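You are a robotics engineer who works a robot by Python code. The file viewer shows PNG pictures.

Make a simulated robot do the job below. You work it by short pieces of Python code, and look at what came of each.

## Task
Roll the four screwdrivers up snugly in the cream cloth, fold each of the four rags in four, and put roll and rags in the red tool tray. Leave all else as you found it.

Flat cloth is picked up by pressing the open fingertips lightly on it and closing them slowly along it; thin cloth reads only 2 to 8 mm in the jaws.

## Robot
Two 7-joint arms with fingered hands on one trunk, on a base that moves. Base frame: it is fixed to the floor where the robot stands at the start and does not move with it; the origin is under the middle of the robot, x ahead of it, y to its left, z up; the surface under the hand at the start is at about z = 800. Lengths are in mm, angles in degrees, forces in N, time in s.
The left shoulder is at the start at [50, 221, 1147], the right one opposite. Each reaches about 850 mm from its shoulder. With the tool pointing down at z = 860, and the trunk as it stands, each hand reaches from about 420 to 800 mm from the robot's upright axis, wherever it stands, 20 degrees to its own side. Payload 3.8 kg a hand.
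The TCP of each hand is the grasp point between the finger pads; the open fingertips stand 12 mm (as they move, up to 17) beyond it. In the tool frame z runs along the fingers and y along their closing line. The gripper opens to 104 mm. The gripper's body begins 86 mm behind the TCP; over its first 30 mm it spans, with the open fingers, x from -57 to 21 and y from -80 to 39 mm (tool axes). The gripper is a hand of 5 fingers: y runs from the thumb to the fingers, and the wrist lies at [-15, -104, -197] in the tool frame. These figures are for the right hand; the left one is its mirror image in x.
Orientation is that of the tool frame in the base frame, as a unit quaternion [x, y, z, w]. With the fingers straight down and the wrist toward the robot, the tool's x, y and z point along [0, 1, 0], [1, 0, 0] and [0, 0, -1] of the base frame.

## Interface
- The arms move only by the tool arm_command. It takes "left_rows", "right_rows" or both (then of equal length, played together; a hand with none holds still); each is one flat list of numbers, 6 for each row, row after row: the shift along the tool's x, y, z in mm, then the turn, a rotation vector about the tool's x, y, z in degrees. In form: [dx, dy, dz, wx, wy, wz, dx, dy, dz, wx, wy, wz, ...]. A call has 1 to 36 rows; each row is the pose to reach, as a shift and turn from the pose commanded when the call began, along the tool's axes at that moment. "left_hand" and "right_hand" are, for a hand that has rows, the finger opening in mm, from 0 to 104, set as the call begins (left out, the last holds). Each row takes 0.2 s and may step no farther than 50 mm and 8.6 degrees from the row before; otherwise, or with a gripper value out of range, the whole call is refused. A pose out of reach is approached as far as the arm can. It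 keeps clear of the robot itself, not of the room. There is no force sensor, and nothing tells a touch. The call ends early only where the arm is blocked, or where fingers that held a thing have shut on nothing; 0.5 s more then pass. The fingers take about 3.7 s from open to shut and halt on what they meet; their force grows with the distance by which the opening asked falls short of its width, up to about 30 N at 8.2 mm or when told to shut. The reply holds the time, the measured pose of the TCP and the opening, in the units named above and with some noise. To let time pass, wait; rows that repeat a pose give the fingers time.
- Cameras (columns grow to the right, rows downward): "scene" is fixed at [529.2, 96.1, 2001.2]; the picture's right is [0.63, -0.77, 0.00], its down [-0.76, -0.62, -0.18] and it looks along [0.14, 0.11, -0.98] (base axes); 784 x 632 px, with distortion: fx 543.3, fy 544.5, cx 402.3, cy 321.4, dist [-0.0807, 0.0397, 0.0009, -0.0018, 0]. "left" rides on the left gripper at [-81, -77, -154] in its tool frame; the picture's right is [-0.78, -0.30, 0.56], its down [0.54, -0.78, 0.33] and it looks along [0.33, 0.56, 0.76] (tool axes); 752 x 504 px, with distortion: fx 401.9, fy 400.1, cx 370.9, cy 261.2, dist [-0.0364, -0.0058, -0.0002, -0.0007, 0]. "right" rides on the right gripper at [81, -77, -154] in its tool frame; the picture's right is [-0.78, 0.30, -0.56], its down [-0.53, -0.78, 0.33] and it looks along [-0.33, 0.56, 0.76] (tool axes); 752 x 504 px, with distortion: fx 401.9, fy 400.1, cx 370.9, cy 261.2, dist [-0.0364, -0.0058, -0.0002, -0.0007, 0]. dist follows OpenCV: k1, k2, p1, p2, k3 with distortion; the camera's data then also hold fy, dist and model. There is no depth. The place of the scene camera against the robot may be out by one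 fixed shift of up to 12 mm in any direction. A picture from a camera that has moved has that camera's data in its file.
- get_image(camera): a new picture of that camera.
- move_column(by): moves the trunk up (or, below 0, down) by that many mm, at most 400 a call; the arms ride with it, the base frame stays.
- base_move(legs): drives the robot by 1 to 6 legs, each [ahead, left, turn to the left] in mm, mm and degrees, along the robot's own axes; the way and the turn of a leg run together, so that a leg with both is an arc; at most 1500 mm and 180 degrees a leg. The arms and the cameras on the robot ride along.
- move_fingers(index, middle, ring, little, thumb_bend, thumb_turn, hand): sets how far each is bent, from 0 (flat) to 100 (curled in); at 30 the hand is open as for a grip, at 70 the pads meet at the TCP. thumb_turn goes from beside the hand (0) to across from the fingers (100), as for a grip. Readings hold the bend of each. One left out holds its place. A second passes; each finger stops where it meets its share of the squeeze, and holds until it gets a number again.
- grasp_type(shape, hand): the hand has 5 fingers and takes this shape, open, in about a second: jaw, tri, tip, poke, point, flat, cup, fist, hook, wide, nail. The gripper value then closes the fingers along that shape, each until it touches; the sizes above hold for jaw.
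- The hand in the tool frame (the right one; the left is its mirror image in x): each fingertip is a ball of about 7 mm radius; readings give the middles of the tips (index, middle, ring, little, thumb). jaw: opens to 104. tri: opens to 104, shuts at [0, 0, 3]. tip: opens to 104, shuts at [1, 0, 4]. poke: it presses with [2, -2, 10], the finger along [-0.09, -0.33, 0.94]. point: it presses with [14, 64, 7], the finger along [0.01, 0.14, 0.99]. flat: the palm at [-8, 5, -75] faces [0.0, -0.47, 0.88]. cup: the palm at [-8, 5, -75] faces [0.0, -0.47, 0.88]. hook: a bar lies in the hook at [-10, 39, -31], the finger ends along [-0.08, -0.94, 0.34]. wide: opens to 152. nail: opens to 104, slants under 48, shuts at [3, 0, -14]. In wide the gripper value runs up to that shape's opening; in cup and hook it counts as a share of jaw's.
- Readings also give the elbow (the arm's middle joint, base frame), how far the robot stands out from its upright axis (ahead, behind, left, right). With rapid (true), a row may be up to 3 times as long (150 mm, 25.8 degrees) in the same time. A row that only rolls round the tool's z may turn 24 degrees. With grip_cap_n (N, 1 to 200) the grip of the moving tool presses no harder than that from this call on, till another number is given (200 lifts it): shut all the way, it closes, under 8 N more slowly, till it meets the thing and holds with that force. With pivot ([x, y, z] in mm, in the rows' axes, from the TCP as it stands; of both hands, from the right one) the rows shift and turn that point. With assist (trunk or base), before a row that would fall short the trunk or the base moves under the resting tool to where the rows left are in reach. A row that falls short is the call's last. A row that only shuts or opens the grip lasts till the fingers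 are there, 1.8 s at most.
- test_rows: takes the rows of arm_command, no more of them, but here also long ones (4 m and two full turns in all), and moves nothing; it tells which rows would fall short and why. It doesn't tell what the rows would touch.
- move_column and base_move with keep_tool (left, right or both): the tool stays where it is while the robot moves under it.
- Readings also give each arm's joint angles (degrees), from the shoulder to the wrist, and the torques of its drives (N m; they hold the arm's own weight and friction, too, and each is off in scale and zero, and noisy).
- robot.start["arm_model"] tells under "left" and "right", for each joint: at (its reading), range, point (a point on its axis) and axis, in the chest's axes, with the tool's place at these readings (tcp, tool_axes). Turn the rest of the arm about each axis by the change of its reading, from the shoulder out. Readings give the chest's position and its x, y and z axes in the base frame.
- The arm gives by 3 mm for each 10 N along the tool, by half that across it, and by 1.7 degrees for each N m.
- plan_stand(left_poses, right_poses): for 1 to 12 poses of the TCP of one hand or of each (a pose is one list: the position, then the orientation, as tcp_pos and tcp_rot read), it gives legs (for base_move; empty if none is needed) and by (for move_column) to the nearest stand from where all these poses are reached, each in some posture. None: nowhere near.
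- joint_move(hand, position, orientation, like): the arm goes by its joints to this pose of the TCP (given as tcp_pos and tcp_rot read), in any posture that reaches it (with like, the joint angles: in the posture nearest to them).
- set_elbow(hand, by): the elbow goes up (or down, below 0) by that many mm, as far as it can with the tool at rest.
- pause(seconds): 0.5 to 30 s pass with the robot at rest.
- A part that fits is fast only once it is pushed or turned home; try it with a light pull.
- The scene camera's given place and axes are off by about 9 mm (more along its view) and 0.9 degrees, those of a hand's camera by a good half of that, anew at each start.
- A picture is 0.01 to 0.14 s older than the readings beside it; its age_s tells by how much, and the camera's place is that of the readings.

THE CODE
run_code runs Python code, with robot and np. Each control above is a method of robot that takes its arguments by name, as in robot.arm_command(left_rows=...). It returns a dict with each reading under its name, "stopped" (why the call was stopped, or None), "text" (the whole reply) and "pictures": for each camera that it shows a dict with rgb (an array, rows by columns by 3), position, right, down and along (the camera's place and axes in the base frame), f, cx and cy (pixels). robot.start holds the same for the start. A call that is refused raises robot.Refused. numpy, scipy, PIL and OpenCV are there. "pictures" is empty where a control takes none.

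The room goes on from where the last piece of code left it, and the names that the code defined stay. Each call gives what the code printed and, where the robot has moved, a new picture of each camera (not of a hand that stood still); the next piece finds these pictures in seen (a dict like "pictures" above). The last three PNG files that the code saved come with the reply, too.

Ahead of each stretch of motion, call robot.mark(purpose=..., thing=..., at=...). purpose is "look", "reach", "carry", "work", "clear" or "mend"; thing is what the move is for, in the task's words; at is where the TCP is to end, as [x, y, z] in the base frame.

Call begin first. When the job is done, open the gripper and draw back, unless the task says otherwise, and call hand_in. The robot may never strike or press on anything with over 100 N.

Request:
begin()

```text
The code runs in /workdir/runs/start0.
time_s: 0.0
left_tcp_pos: [306.7, 447.3, 962.8]
left_tcp_rot: [0.708, 0.707, 0.001, 0.002]
left_gripper_width: 103.8
left_shape: jaw
left_bend: [30.0, 30.0, 30.0, 30.0, 30.0, 97.0]
left_fingertips: [[-5.8, 57.3, 3.0], [11.3, 59.3, 3.7], [28.6, 59.8, -0.9], [42.8, 56.9, -19.5], [0.0, -58.9, 2.2]]
left_joint angles: [-15.7, 33.5, 61.2, 136.8, 65.4, -99.6, -5.7]
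left_joint torques: [1.3, 11.48, 5.65, 2.37, 0.11, 0.81, -0.16]
left_elbow: [-29.1, 403.9, 931.9]
right_tcp_pos: [494.0, 61.0, 1028.4]
right_tcp_rot: [0.708, 0.706, -0.004, -0.002]
right_gripper_width: 103.8
right_shape: jaw
right_bend: [30.0, 30.0, 30.0, 30.0, 30.0, 97.0]
right_fingertips: [[6.1, 58.1, 3.4], [-11.3, 59.5, 4.2], [-28.0, 59.1, -0.7], [-42.7, 56.2, -18.9], [-0.4, -59.2, 2.1]]
right_joint angles: [103.5, 16.3, -82.4, 101.1, -119.6, 94.0, -98.1]
right_joint torques: [13.29, -0.02, 7.35, -0.75, -0.9, -0.19, 0.09]
right_elbow: [337.1, -275.1, 1178.1]
trunk travel left (down, up): [-225.0, 231.0]
robot x, y, heading: [2.3, 2.0, -0.2]
stands out: [570.0, 320.0, 510.0, 330.0]
chest position: [10.9, -0.0, 1152.7]
chest axes: [[0.9901, 0.0, -0.1406], [0.0, 1.0, -0.0001], [0.1406, 0.0001, 0.9901]]
at 0 s; pictures: scene, right, left
```

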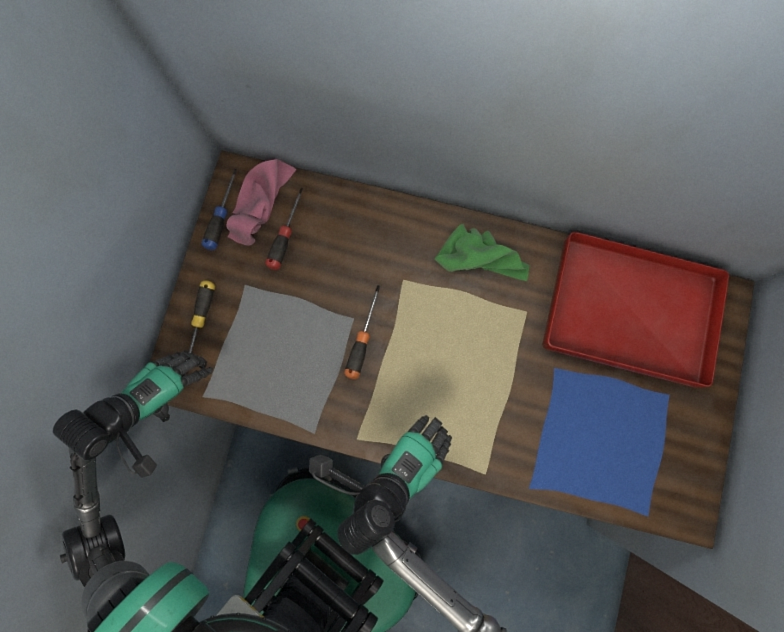

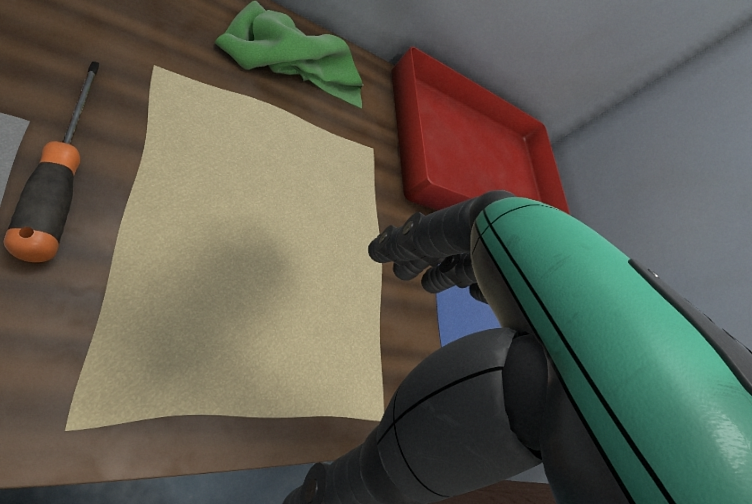

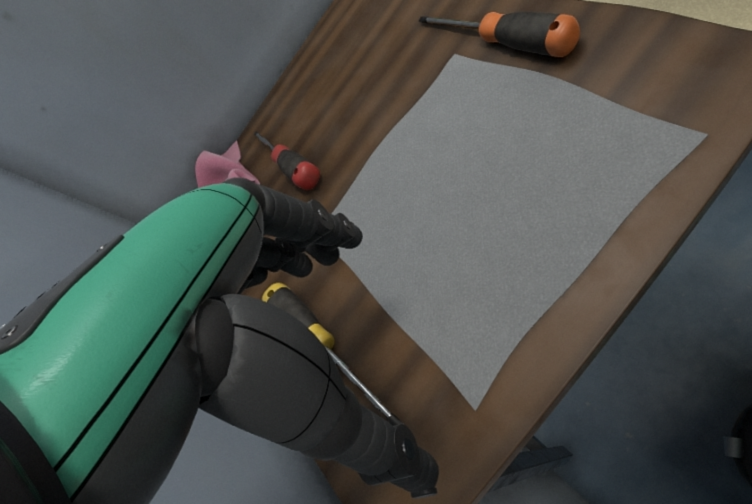

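```python
import cv2, json
from PIL import Image
from scipy.spatial.transform import Rotation as R
S=robot.start
print(S.keys())
for k,v in S['pictures'].items():
    print(k,{a:(b if a!='rgb' else b.shape) for a,b in v.items()})
print(json.dumps(S['arm_model'],default=str)[:3000])
print([m for m in dir(robot) if not m.startswith('_')])
```

```text
dict_keys(['stopped', 'text', 'time_s', 'left_tcp_pos', 'left_tcp_rot', 'left_gripper_width', 'left_shape', 'left_bend', 'left_fingertips', 'left_joint angles', 'left_joint torques', 'left_elbow', 'right_tcp_pos', 'right_tcp_rot', 'right_gripper_width', 'right_shape', 'right_bend', 'right_fingertips', 'right_joint angles', 'right_joint torques', 'right_elbow', 'trunk travel left (down, up)', 'robot x, y, heading', 'stands out', 'chest position', 'chest axes', 'pictures', 'arm_model'])
scene {'position': array([ 529.2,   96.1, 2001.2]), 'right': array([ 0.6344, -0.773 ,  0.    ]), 'down': array([-0.761 , -0.6246, -0.1754]), 'along': array([ 0.1356,  0.1113, -0.9845]), 'f': 543.3, 'cx': 402.3, 'cy': 321.4, 'fy': 544.5, 'dist': array([-0.0807,  0.0397,  0.0009, -0.0018,  0.    ]), 'model': 'radial', 'age_s': 0.021, 'rgb': (632, 784, 3)}
right {'position': array([ 418.7,  142.4, 1183. ]), 'right': array([ 0.2992, -0.7748,  0.5569]), 'down': array([-0.7796, -0.535 , -0.3256]), 'along': array([ 0.5503, -0.3367, -0.7641]), 'f': 401.9, 'cx': 370.9, 'cy': 261.2, 'fy': 400.1, 'dist': array([-0.0364, -0.0058, -0.0002, -0.0007,  0.    ]), 'model': 'radial', 'age_s': 0.022, 'rgb': (504, 752, 3)}
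left {'position': array([ 228.8,  366.3, 1117. ]), 'right': array([-0.2937, -0.7771, -0.5568]), 'down': array([-0.7744,  0.5348, -0.3379]), 'along': array([ 0.5604,  0.3319, -0.7588]), 'f': 401.9, 'cx': 370.9, 'cy': 261.2, 'fy': 400.1, 'dist': array([-0.0364, -0.0058, -0.0002, -0.0007,  0.    ]), 'model': 'radial', 'age_s': 0.033, 'rgb': (504, 752, 3)}
{"left": {"at": [-15.68, 33.54, 61.16, 136.79, 65.42, -99.58, -5.65], "range": [[-66.0, 170.0], [-23.0, 147.0], [-147.0, 147.0], [2.0, 144.0], [-164.0, 164.0], [-115.0, 115.0], [-172.0, 172.0]], "point": [[39.7, 152.0, 0.2], [39.7, 221.0, 0.3], [20.0, 269.4, -70.0], [-8.4, 403.9, -224.1], [59.9, 441.1, -147.6], [187.3, 462.7, 34.1], [226.4, 462.5, -4.6]], "axis": [[0.0, -1.0, -0.0001], [0.9628, 0.0, -0.2701], [0.2252, -0.5526, 0.8025], [0.7715, -0.4019, -0.4932], [-0.5715, -0.0971, -0.8148], [0.0666, -0.9952, 0.0719], [-0.7113, 0.0032, 0.7028]], "slides": [false, false, false, false, false, false, false], "tcp": [319.2, 447.0, -145.9], "tool_axes": [[0.0027, 1.0, -0.0019], [0.9894, -0.0024, 0.1451], [0.1451, -0.0022, -0.9894]]}, "right": {"at": [103.49, 16.26, -82.42, 101.14, -119.64, 93.99, -98.15], "range": [[-66.0, 170.0], [-23.0, 147.0], [-147.0, 147.0], [2.0, 144.0], [-164.0, 164.0], [-115.0, 115.0], [-172.0, 172.0]], "point": [[39.8, -152.2, 0.2], [39.8, -221.2, 0.2], [121.5, -245.8, 19.8], [319.4, -274.9, 71.3], [353.6, -173.9, 94.3], [365.7, 46.4, 126.9], [404.3, 46.2, 87.8]], "axis": [[0.0, -1.0, -0.0001], [0.2334, 0.0001, -0.9724], [0.9335, -0.28, 0.224], [-0.2673, -0.1267, 0.9553], [0.0543, 0.9878, 0.1463], [-0.7041, 0.1417, -0.6958], [0.7025, -0.0037, -0.7116]], "slides": [false, false, false, false, false, false, false], "tcp": [495.4, 60.6, -54.8], "tool_axes": [[0.0026, 1.0, -0.0026], [0.9911, -0.0023, 0.1328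], [0.1328, -0.0029, -0.9911]]}}
['Refused', 'start']
at 0 s; pictures: none, as the robot has not moved
```

```python
def Kof(c): return np.array([[c['f'],0,c['cx']],[0,c.get('fy',c['f']),c['cy']],[0,0,1.]])
def Rof(c): return np.array([c['right'],c['down'],c['along']],float)
def ray(c,uv):
    uv=np.array(uv,float).reshape(-1,1,2)
    n=cv2.undistortPointsIter(uv,Kof(c),np.array(c['dist'],float),None,None,(3,50,1e-9)).reshape(-1,2)
    d=np.c_[n,np.ones(len(n))]@Rof(c)
    return d/np.linalg.norm(d,axis=1,keepdims=True)
def p2w(c,uv,z=800):
    d=ray(c,uv); p=np.array(c['position'],float)
    t=(z-p[2])/d[:,2]
    r=p+d*t[:,None]
    return r[0] if np.ndim(uv)==1 else r
def w2p(c,P):
    P=np.array(P,float); one=P.ndim==1
    Q=(P.reshape(-1,3)-c['position'])@Rof(c).T
    x=Q[:,0]/Q[:,2]; y=Q[:,1]/Q[:,2]
    k1,k2,p1,p2,k3=c['dist']; r2=x*x+y*y
    f=1+k1*r2+k2*r2*r2+k3*r2**3
    xd=x*f+2*p1*x*y+p2*(r2+2*x*x); yd=y*f+p1*(r2+2*y*y)+2*p2*x*y
    uv=np.c_[c['f']*xd+c['cx'],c.get('fy',c['f'])*yd+c['cy']]
    uv[(Q[:,2]<=1)|(r2>2.5)]=-1000
    return uv[0] if one else uv
def tri(obs):
    A=np.zeros((3,3));b=np.zeros(3)
    for c,uv in obs:
        d=ray(c,uv)[0];M=np.eye(3)-np.outer(d,d);A+=M;b+=M@c['position']
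    P=np.linalg.solve(A,b)
    return P,[np.round(w2p(c,P)-uv,1) for c,uv in obs]
def ortho(c,x0,x1,y0,y1,z=800,s=1.0,grid=50,fn=None,gain=1.0):
    # up = +x, left = +y
    H=int((x1-x0)*s);W=int((y1-y0)*s)
    xs=x1-(np.arange(H)+.5)/s; ys=y1-(np.arange(W)+.5)/s
    X,Y=np.meshgrid(xs,ys,indexing='ij')
    uv=w2p(c,np.c_[X.ravel(),Y.ravel(),np.full(X.size,z)]).reshape(H,W,2).astype(np.float32)
    im=cv2.remap(np.ascontiguousarray(c['rgb']),uv[...,0],uv[...,1],cv2.INTER_CUBIC)
    im=np.clip(im*float(gain),0,255).astype(np.uint8)
    if grid:
        ov=im.copy()
        for x in range(int(np.ceil(x0/grid))*grid,int(x1)+1,grid):
            r=int((x1-x)*s); cv2.line(ov,(0,r),(W,r),(255,255,255),1)
        for y in range(int(np.ceil(y0/grid))*grid,int(y1)+1,grid):
            cc=int((y1-y)*s); cv2.line(ov,(cc,0),(cc,H),(255,255,255),1)
        im=cv2.addWeighted(im,0.8,ov,0.2,0)
        for x in range(int(np.ceil(x0/grid))*grid,int(x1)+1,grid):
            r=int((x1-x)*s); cv2.putText(im,str(x),(2,r-2),0,0.4,(255,255,0),1)
        for y in range(int(np.ceil(y0/grid))*grid,int(y1)+1,grid):
            cc=int((y1-y)*s); cv2.putText(im,str(y),(cc+2,H-4),0,0.4,(0,255,255),1)
    if fn: Image.fromarray(im).save(fn)
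    return im
def crop(c,u0,v0,u1,v1,s=4,fn='crop.png',gain=1.0):
    im=cv2.resize(c['rgb'][v0:v1,u0:u1],None,fx=s,fy=s,interpolation=cv2.INTER_CUBIC)
    im=np.clip(im*float(gain),0,255).astype(np.uint8)
    Image.fromarray(im).save(fn); return im
P0=S['pictures']; sc,rc,lc=P0['scene'],P0['right'],P0['left']
ortho(sc,0,1300,-650,950,s=0.9,grid=100,fn='o.png',gain=1.3)
print('cream FL',tri([(sc,(403,281)),(rc,(154,66))]))
print('cream FR',tri([(sc,(526,311)),(rc,(373,149))]))
print('cream NL',tri([(sc,(357.5,439)),(rc,(66,431))]))
print('cream NR',tri([(sc,(486,473)),(rc,(384,421))]))
print('grey FR',tri([(sc,(354,318)),(rc,(29,121)),(lc,(455,54))]))
print('grey NR',tri([(sc,(315,432)),(lc,(708,135))]))
print('grey NL',tri([(sc,(204,396)),(lc,(476,410))]))
print('or tip',tri([(sc,(378,286)),(rc,(95,62)),(lc,(419,19))]))
```

```text
cream FL (array([772.16602771, 299.63696794, 769.55098355]), [array([-2.1, -0.8]), array([4.7, 2.3])])
cream FR (array([900.79441821,  26.03793968, 765.02406863]), [array([0.7, 0.9]), array([-1.1, -1.3])])
cream NL (array([403.43121968, 160.08583538, 421.70780052]), [array([-0.5, -0.7]), array([1.4, 1. ])])
cream NR (array([ 545.45815493, -129.3107566 ,  762.59640545]), [array([-0.7,  4.5]), array([-1.3, -8.6])])
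grey FR (array([621.3000262 , 319.7755511 , 807.53783847]), [array([-3. ,  3.2]), array([14. , -8.9]), array([0.1, 5.3])])
grey NR (array([384.90627685, 222.65578242, 801.85044032]), [array([0.1, 0.7]), array([-2.4,  0.1])])
grey NL (array([287.45341518, 465.20708635, 802.11589829]), [array([-0.3, -0.3]), array([ 1.1, -0.5])])
or tip (array([712.68046571, 324.75080244, 810.33240258]), [array([-2.5,  2.7]), array([11.4, -8. ]), array([1. , 6.1])])
at 0 s; pictures: o.png
```

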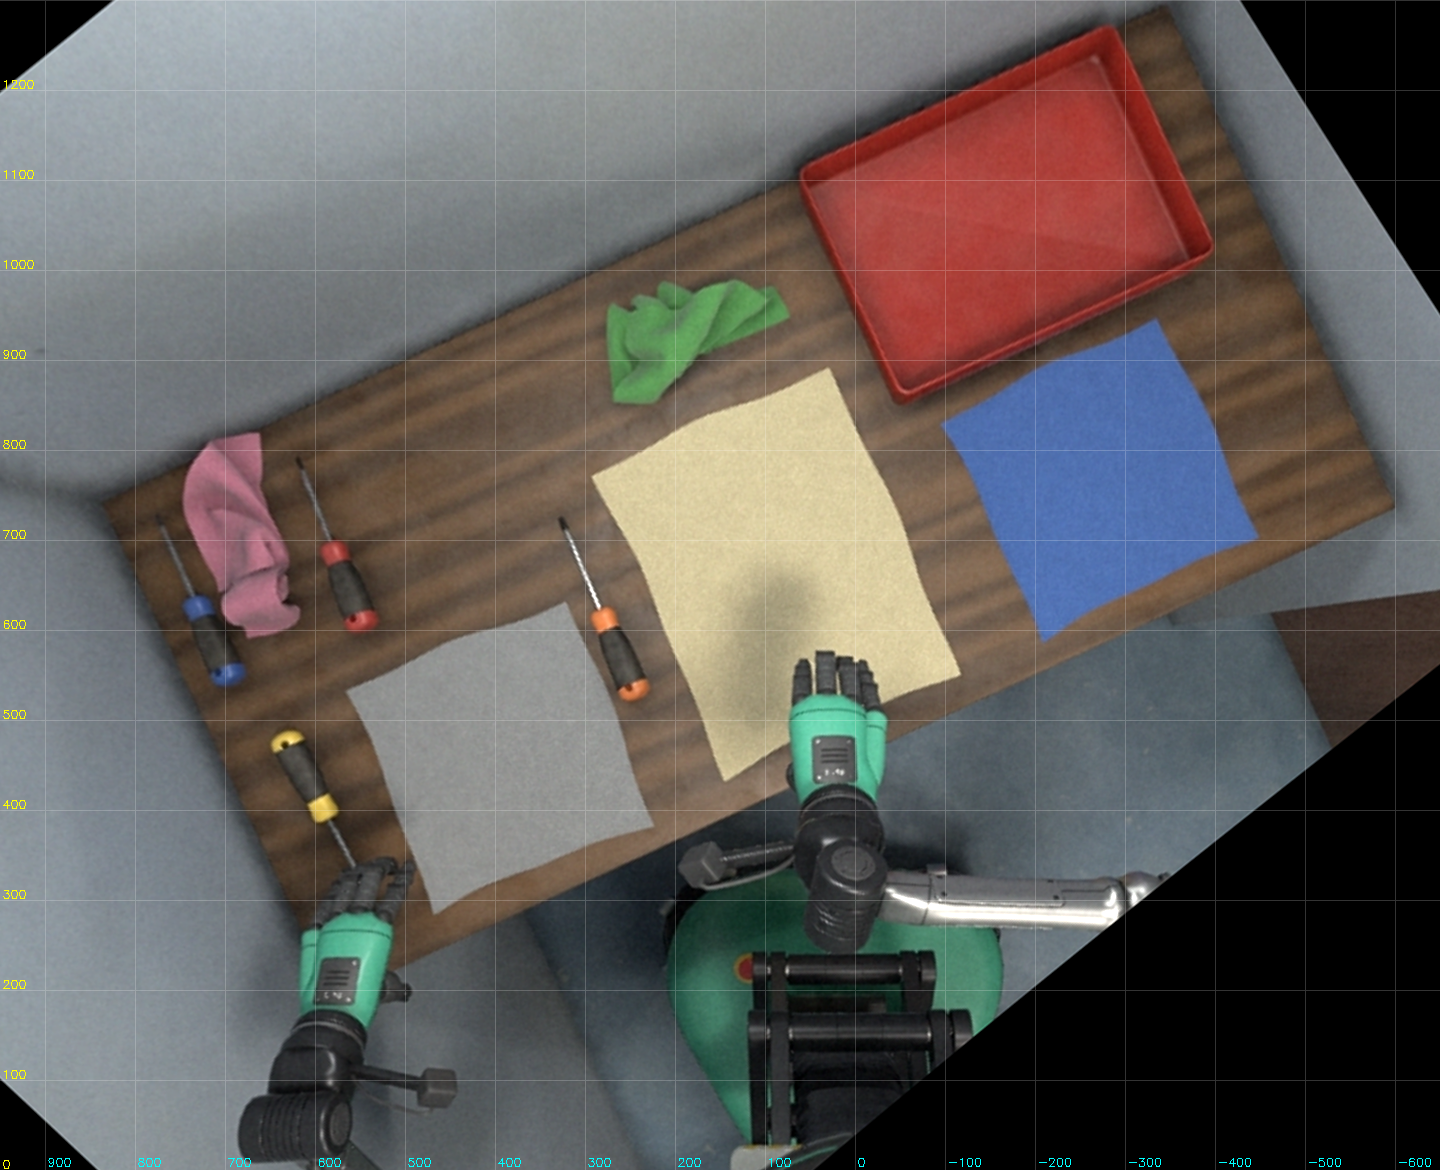

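```python
TH=np.radians(25.2)
RB=np.array([[np.cos(TH),-np.sin(TH),0],[np.sin(TH),np.cos(TH),0],[0,0,1]])  # bench->base
def b2w(p): return np.array(p,float)@RB.T
def w2b(p): return np.array(p,float)@RB
def camB(c):
    d=dict(c)
    for k in ('position','right','down','along'): d[k]=w2b(c[k])
    return d
ortho(camB(sc),100,1100,-1000,600,s=1.0,grid=100,fn='o.png',gain=1.3)
ortho(camB(rc),350,1100,-700,200,s=1.2,grid=50,fn='o2.png',gain=1.3)
ortho(camB(lc),350,1100,-200,600,s=1.2,grid=50,fn='o3.png',gain=1.3)
```

```text
at 0 s; pictures: o.png, o2.png, o3.png
```

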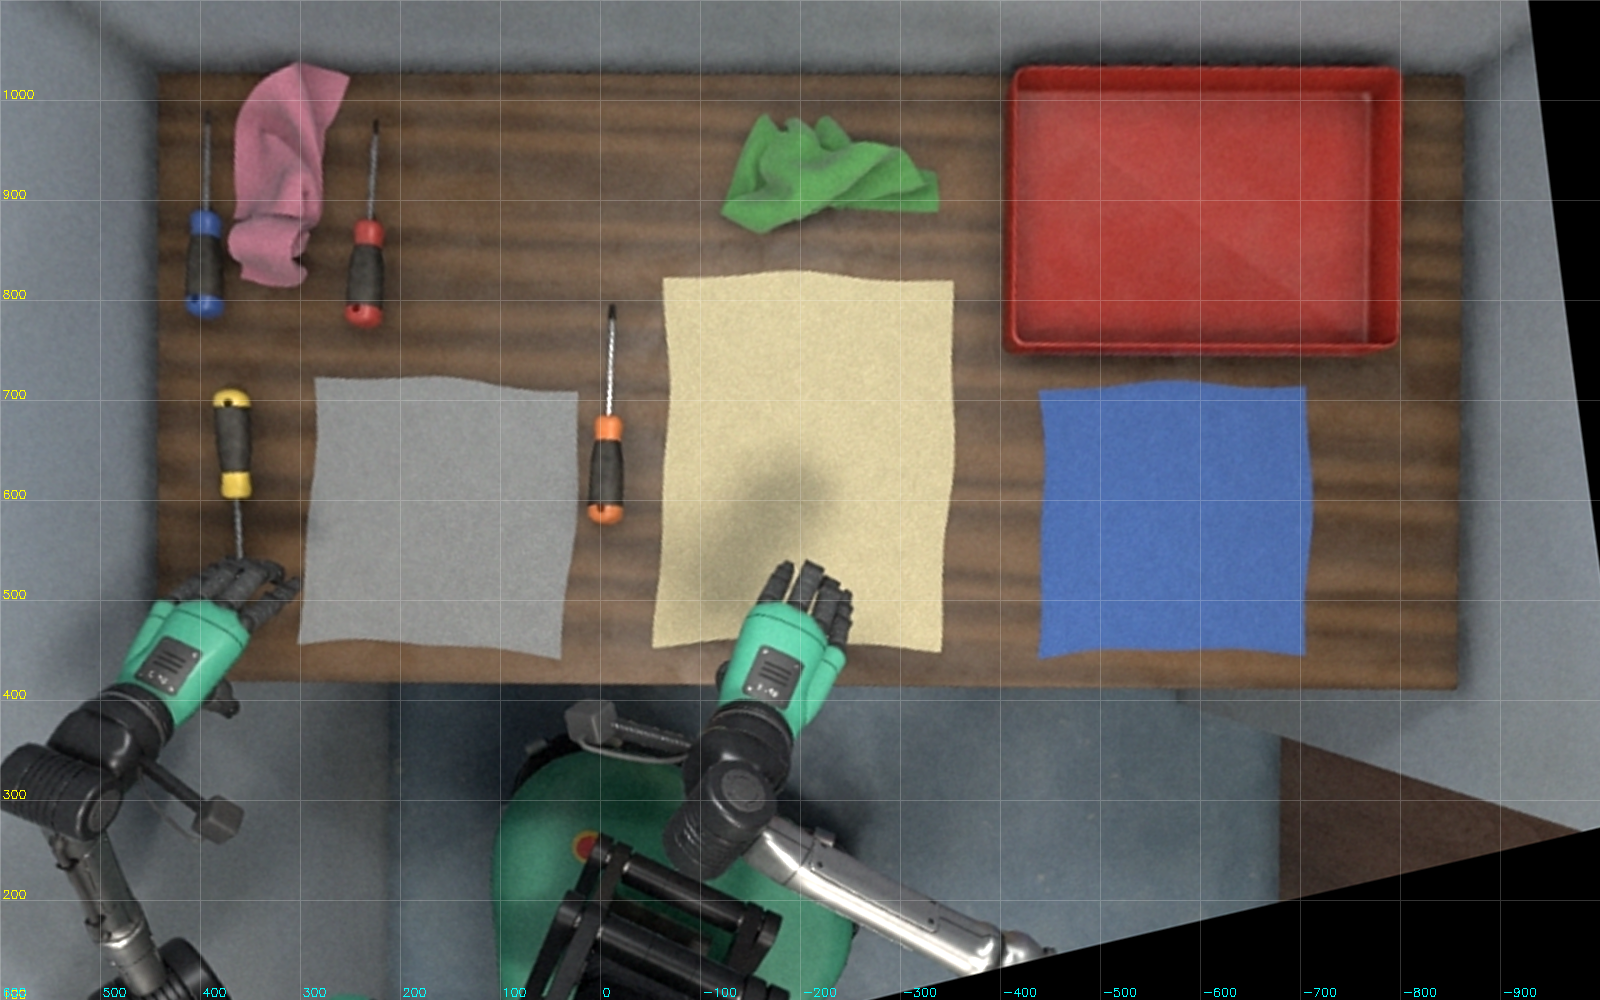

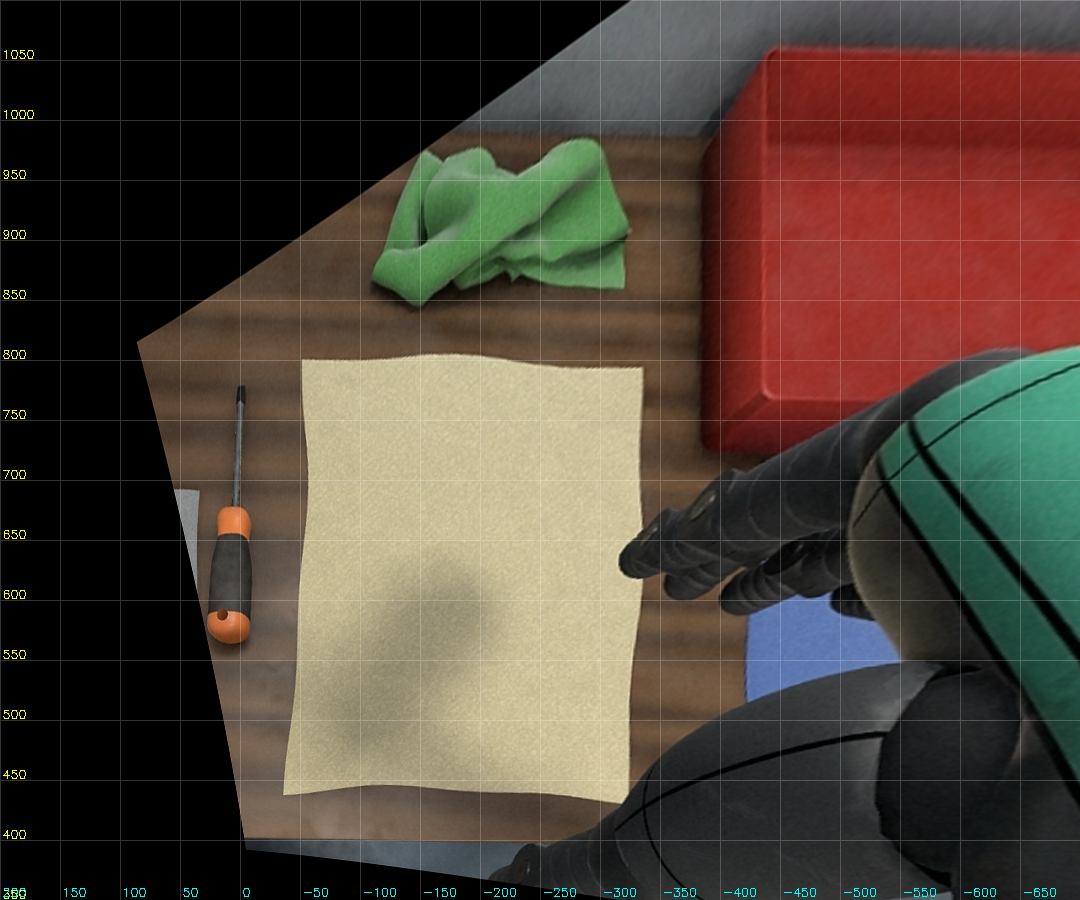

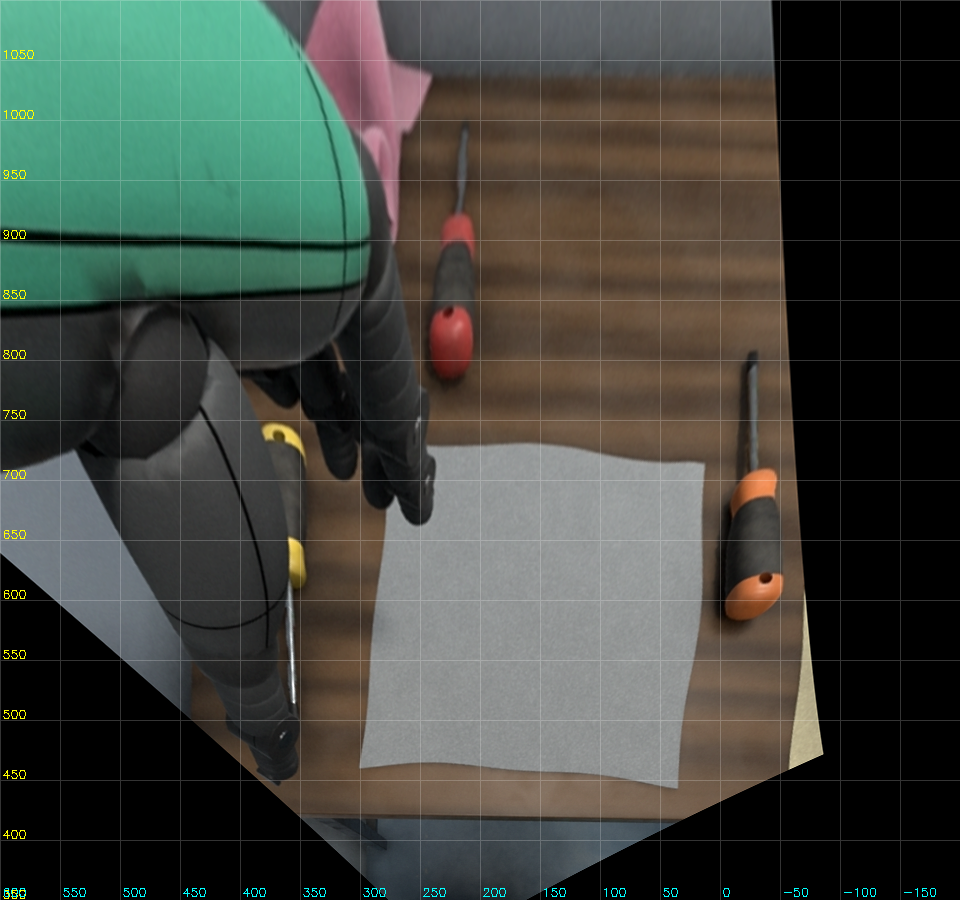

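```python
crop(sc,170,140,330,370,s=5,fn='c1.png',gain=1.4)
crop(sc,220,420,470,632,s=4,fn='c2.png',gain=1.8)
crop(rc,0,0,400,280,s=3,fn='c3.png',gain=1.3)
R0=np.array([[0,1,0],[1,0,0],[0,0,-1.]])  # columns: tool x,y,z in frame
def Rz(a): return R.from_euler('z',a,degrees=True).as_matrix()
def Ry(a): return R.from_euler('y',a,degrees=True).as_matrix()
def Rx(a): return R.from_euler('x',a,degrees=True).as_matrix()
def ori(yaw=0,pitch=0,roll=0):
    # bench frame. yaw: to the left; pitch>0: fingers lean toward tool +y (wrist lower/back); roll about tool y
    return Rz(yaw)@R0@Rx(-pitch)@Ry(roll)
def poseW(p,M): return list(map(float,b2w(p)))+list(map(float,R.from_matrix(RB@M).as_quat()))
print(ori(0,20)[:,2], ori(0,0,20)[:,2])
for nm,kw in [('blue L',dict(left_poses=[poseW([830,387,818],ori(90))])),('blue R',dict(right_poses=[poseW([830,387,818],ori(90))])),
              ('tray',dict(right_poses=[poseW([950,-580,830],ori(0))])),('near',dict(right_poses=[poseW([460,-320,805],ori(0))],left_poses=[poseW([460,-70,805],ori(0))]))]:
    try: print(nm,robot.plan_stand(**kw))
    except Exception as e: print(nm,e)
```

```text
[ 0.34202014  0.         -0.93969262] [ 0.          0.34202014 -0.93969262]
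blue L {'stopped': None, 'text': 'legs: [[150.0, 150.0, 0.0]]\nby: 0.0', 'legs': [[150.0, 150.0, 0.0]], 'by': 0.0, 'pictures': {}}
blue R {'stopped': None, 'text': 'legs: [[225.0, 225.0, 0.0], [0.0, 0.0, 60.0]]\nby: -100.0', 'legs': [[225.0, 225.0, 0.0], [0.0, 0.0, 60.0]], 'by': -100.0, 'pictures': {}}
tray {'stopped': None, 'text': 'legs: [[375.0, 0.0, 0.0], [0.0, 0.0, 15.0]]\nby: -100.0', 'legs': [[375.0, 0.0, 0.0], [0.0, 0.0, 15.0]], 'by': -100.0, 'pictures': {}}
near {'stopped': None, 'text': 'legs: []\nby: 0.0', 'legs': [], 'by': 0.0, 'pictures': {}}
at 0 s; pictures: scene, c1.png, c2.png, c3.png
```

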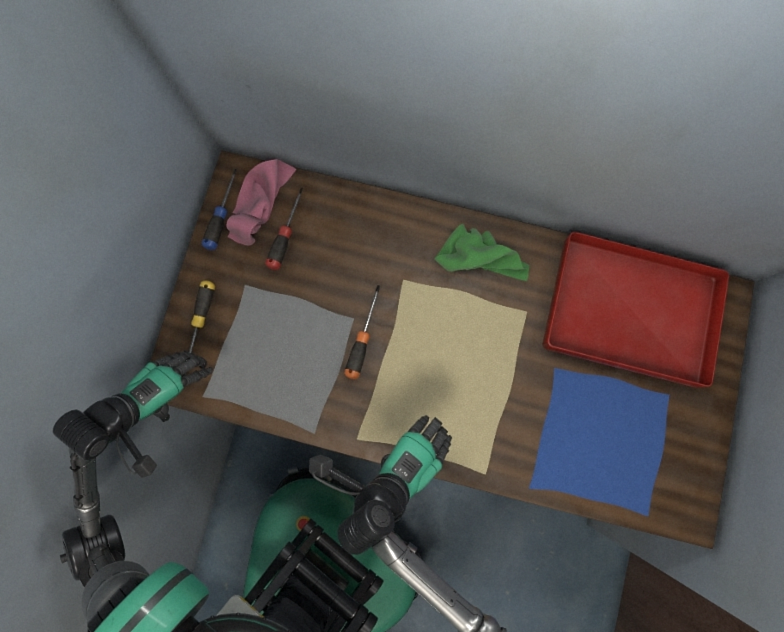

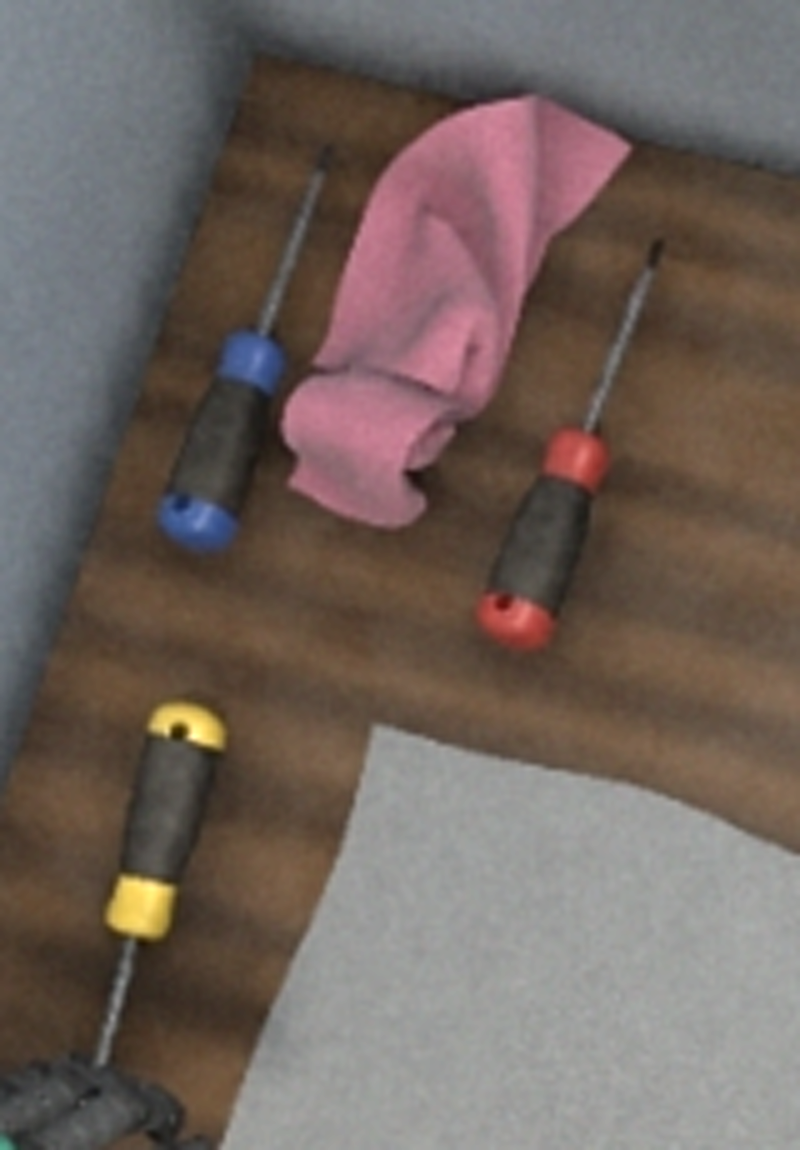

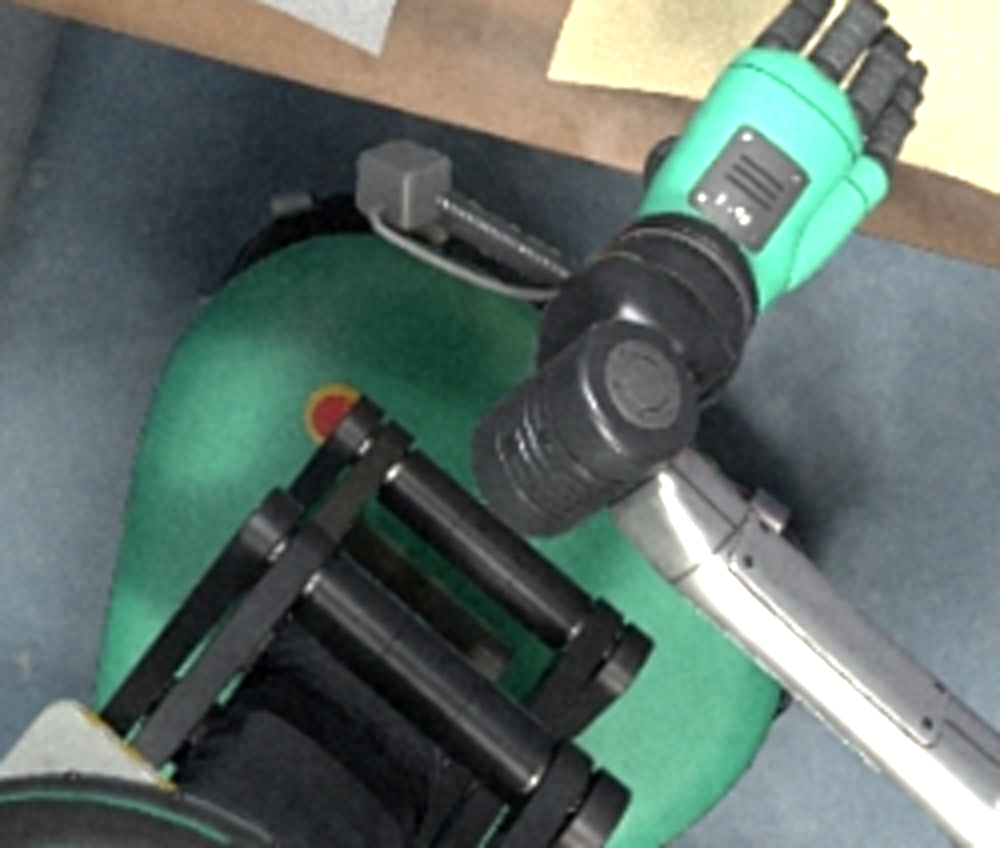

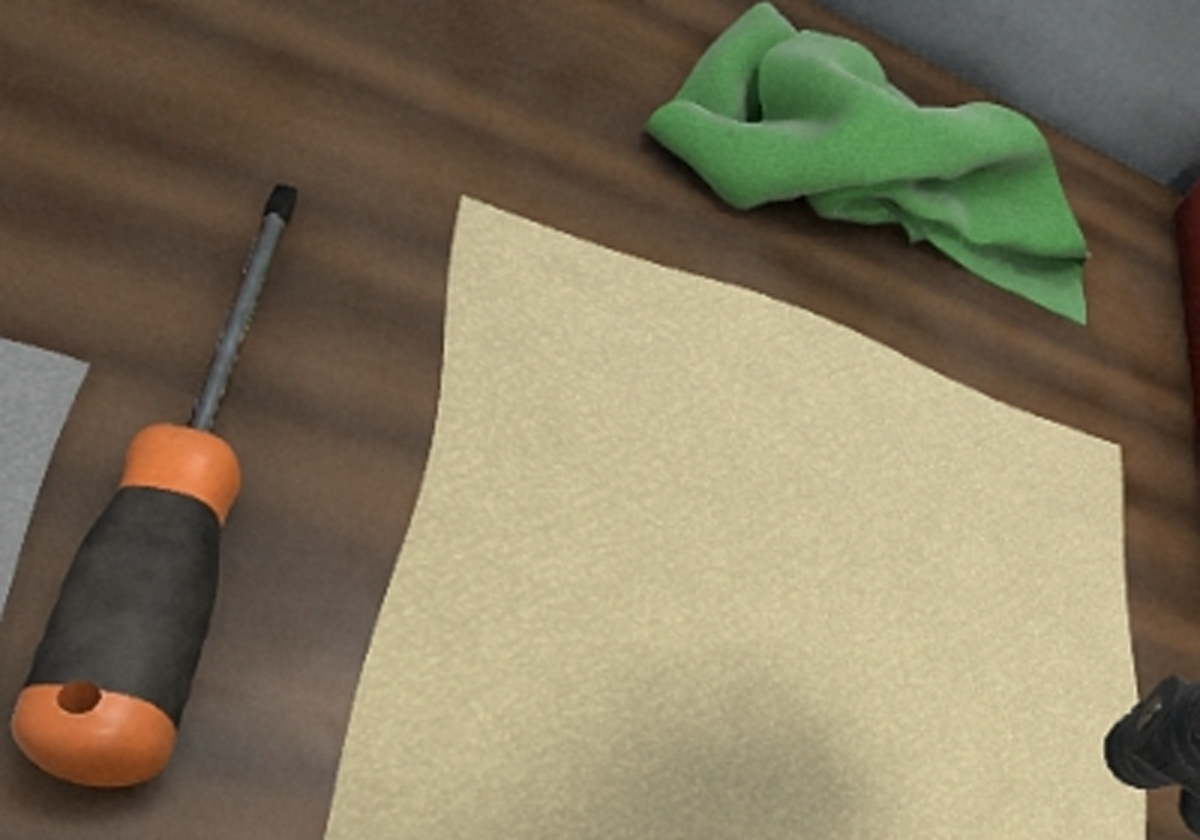

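```python
from scipy.optimize import least_squares
AM=S['arm_model']
def fk_chest(h,q):
    m=AM[h]; Rm=np.eye(3); t=np.zeros(3); pts=[]; axs=[]
    for i in range(7):
        a=np.array(m['axis'][i]); a=a/np.linalg.norm(a); p=np.array(m['point'][i])
        pts.append(Rm@p+t); axs.append(Rm@a)
        Ri=R.from_rotvec(a*np.radians(q[i]-m['at'][i])).as_matrix()
        t=Rm@(p-Ri@p)+t; Rm=Rm@Ri
    T=np.array(m['tool_axes']).T
    u,_,vt=np.linalg.svd(T);T=u@vt
    return Rm@np.array(m['tcp'])+t, Rm@T, np.array(pts), np.array(axs)
def chestB(st):
    return w2b(st['chest position']), RB.T@np.array(st['chest axes']).T
def chest_at(u,v,hd,z=1152.7,pitch=8.08,fw=8.6):
    M=Rz(hd)
    return np.array([u,v,0])+M@np.array([fw,0,z]), M@Ry(pitch)
def fk(h,q,ch):
    p,M,pts,axs=fk_chest(h,q)
    return ch[1]@p+ch[0], ch[1]@M, pts@ch[1].T+ch[0], axs@ch[1].T
def jac(h,q,ch):
    p,M,pts,axs=fk(h,q,ch)
    J=np.zeros((6,7))
    for i in range(7):
        J[:3,i]=np.cross(axs[i],p-pts[i])/200.; J[3:,i]=axs[i]
    return p,M,pts,J
def ik(h,p,M,q0,ch,it=60):
    q=np.array(q0,float); rg=np.array(AM[h]['range'])
    for k in range(it):
        pp,MM,pts,J=jac(h,q,ch)
        e=np.r_[(p-pp)/200.,R.from_matrix(M@MM.T).as_rotvec()]
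        if np.linalg.norm(e)<1e-3: break
        if np.linalg.norm(e)>0.15: e*=0.15/np.linalg.norm(e)
        w=np.ones(7)
        for _ in range(3):
            Jw=J*w
            dq=w*(Jw.T@np.linalg.solve(Jw@Jw.T+1e-3*np.eye(6),e))
            qn=q+np.degrees(dq)
            bad=(qn<rg[:,0]+2)&(dq<0)|(qn>rg[:,1]-2)&(dq>0)
            if not bad.any(): break
            w[bad]=0
        q=qn
    pp,MM,pts,_=fk(h,q,ch)
    return q,np.linalg.norm(p-pp),np.degrees(np.linalg.norm(R.from_matrix(M@MM.T).as_rotvec())),pts
np.set_printoptions(precision=1,suppress=True,linewidth=170)
ch0=chestB(S)
for h in ('left','right'):
    p,M,pts,_=fk(h,S[h+'_joint angles'],ch0)
    print(h,p,w2b(S[h+'_tcp_pos']));print(pts)
    print('sh-el',np.linalg.norm(pts[1]-pts[3]),'el-wr',np.linalg.norm(pts[5]-pts[3]),'wr in tool',M.T@(pts[5]-p))
    q=np.array(S[h+'_joint angles']);q[3]=2
    _,_,pts,_=fk(h,q,ch0);print('max',np.linalg.norm(pts[1]-pts[5]))
print(w2b([2.3,2,0]))
```

```text
left [467.4 274.3 963.2] [468.  274.1 962.8]
[[ 110.2  116.1 1147.3]
 [ 139.6  178.6 1147.4]
 [ 133.5  234.8 1080.5]
 [ 145.6  377.7  931.9]
 [ 232.4  378.1  998. ]
 [ 378.9  333.2 1160. ]
 [ 408.9  318.9 1116.2]]
sh-el 293.4698452287011 el-wr 329.28785300129266 wr in tool [  15.  -104.4 -197.3]
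max 620.8675715681397
right [ 472.6 -155.8 1029. ] [ 473.  -155.1 1028.4]
[[ -19.3 -159.1 1147.3]
 [ -48.6 -221.6 1147.3]
 [  16.5 -279.5 1155.3]
 [ 187.9 -392.5 1178.5]
 [ 264.6 -317.  1196.5]
 [ 373.6 -124.8 1227.1]
 [ 403.1 -139.  1183. ]]
sh-el 293.4623511446309 el-wr 329.34715562808356 wr in tool [ -15.  -104.4 -197.3]
max 620.9329587585806
[2.9 0.8 0. ]
at 0 s; pictures: none, as the robot has not moved
```

```python
CAL=dict(scene=np.zeros(6),left=np.zeros(6),right=np.zeros(6),zt=800.)
def adj(c,x):
    # c: camera in bench frame; x: shift (cam axes, mm) and turn (cam axes, deg)
    Rc=Rof(c).T; u,_,vt=np.linalg.svd(Rc); Rc=u@vt
    d=dict(c); d['position']=c['position']+Rc@x[:3]
    Rn=Rc@R.from_rotvec(np.radians(x[3:6])).as_matrix()
    d['right'],d['down'],d['along']=Rn.T
    return d
def cam(name,pics=None):
    pics=seen if pics is None else pics
    return adj(camB(pics[name]),CAL[name])
def match(cA,cB,p,z,half=28,srch=35,blur=1.6):
    A=ortho(cA,p[0]-half,p[0]+half,p[1]-half,p[1]+half,z=z,s=2,grid=0).astype(np.float32)
    B=ortho(cB,p[0]-half-srch,p[0]+half+srch,p[1]-half-srch,p[1]+half+srch,z=z,s=2,grid=0).astype(np.float32)
    B=cv2.GaussianBlur(B,(0,0),blur*2)
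    r=cv2.matchTemplate(B,A,cv2.TM_CCOEFF_NORMED); _,mx,_,(j,i)=cv2.minMaxLoc(r)
    if not(0<i<r.shape[0]-1 and 0<j<r.shape[1]-1): return None,0
    di=0.5*(r[i-1,j]-r[i+1,j])/(r[i-1,j]-2*r[i,j]+r[i+1,j]); dj=0.5*(r[i,j-1]-r[i,j+1])/(r[i,j-1]-2*r[i,j]+r[i,j+1])
    return np.array([p[0]+srch-(i+di)/2,p[1]+srch-(j+dj)/2,z]),mx
LM_px={'cFL':(403,281),'cFR':(526,311),'cNL':(357.5,439),'cNR':(486,473),'gFR':(354,318),'gNR':(315,432),'gNL':(204,396),'gFL':(245,286),'bFL':(554,368),'bFR':(669,394),'bNL':(531,487),'bNR':(648,513)}
sc0=camB(sc)
OBS=[]  # (hand, raw cam, {landmark: px})
def addobs(h,pic,names=None,thr=0.93,srch=35,store=True):
    raw=camB(pic); cB=adj(raw,CAL[h]); cA=adj(sc0,CAL['scene']); z=CAL['zt']; d={}
    for n in (names or LM_px):
        p=p2w(cA,LM_px[n],z); p=np.round(p*2)/2; p[2]=z
        uv=w2p(cB,p)
        if not(5<uv[0]<747 and 5<uv[1]<499): continue
        q,mx=match(cA,cB,p,z,srch=srch)
        if q is None: continue
        print(h,n,round(mx,3),q[:2]-p[:2],w2p(cB,q))
        if mx>thr: d[n]=(w2p(cA,p),w2p(cB,q))
    if store: OBS.append((h,raw,d))
    return d
addobs('right',rc);addobs('left',lc);
for h,c in (('right',rc),('left',lc)):
    p=w2b(S[h+'_tcp_pos']);M=RB.T@R.from_quat(S[h+'_tcp_rot']).as_matrix()
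    im=c['rgb'].copy(); im=cv2.resize(np.clip(im*1.8,0,255).astype(np.uint8),None,fx=2,fy=2,interpolation=cv2.INTER_CUBIC)
    for t in S[h+'_fingertips']:
        P=p+M@t; uv=w2p(camB(c),P); rr=7*402/np.linalg.norm(P-camB(c)['position'])
        cv2.circle(im,(int(uv[0]*2),int(uv[1]*2)),int(rr*2),(255,0,0),1)
    Image.fromarray(im).save(h+'.png')
```

```text
right cFL 0.992 [-22.4  11.7] [154.1  68.3]
right cFR 0.991 [-25.7  17.8] [372.1 148. ]
right cNL 0.989 [-14.7  16. ] [ 69.3 429.2]
right cNR 0.948 [-17.8  18.1] [384.1 418. ]
right gFR 0.543 [-14.4   2.1] [ 43.8 122. ]
right bFL 0.322 [ 0.9 31.5] [417.7 211.6]
right bNL 0.346 [ -4.  -33.2] [477.9 404. ]
left gFR 0.939 [ 6.3 -8.6] [453.5  53.5]
left gNR 0.847 [ 5.4 -3.3] [697.1 131.2]
left gNL 0.995 [ 4.3 -2.1] [476.2 404.3]
at 0 s; pictures: right.png, left.png
```

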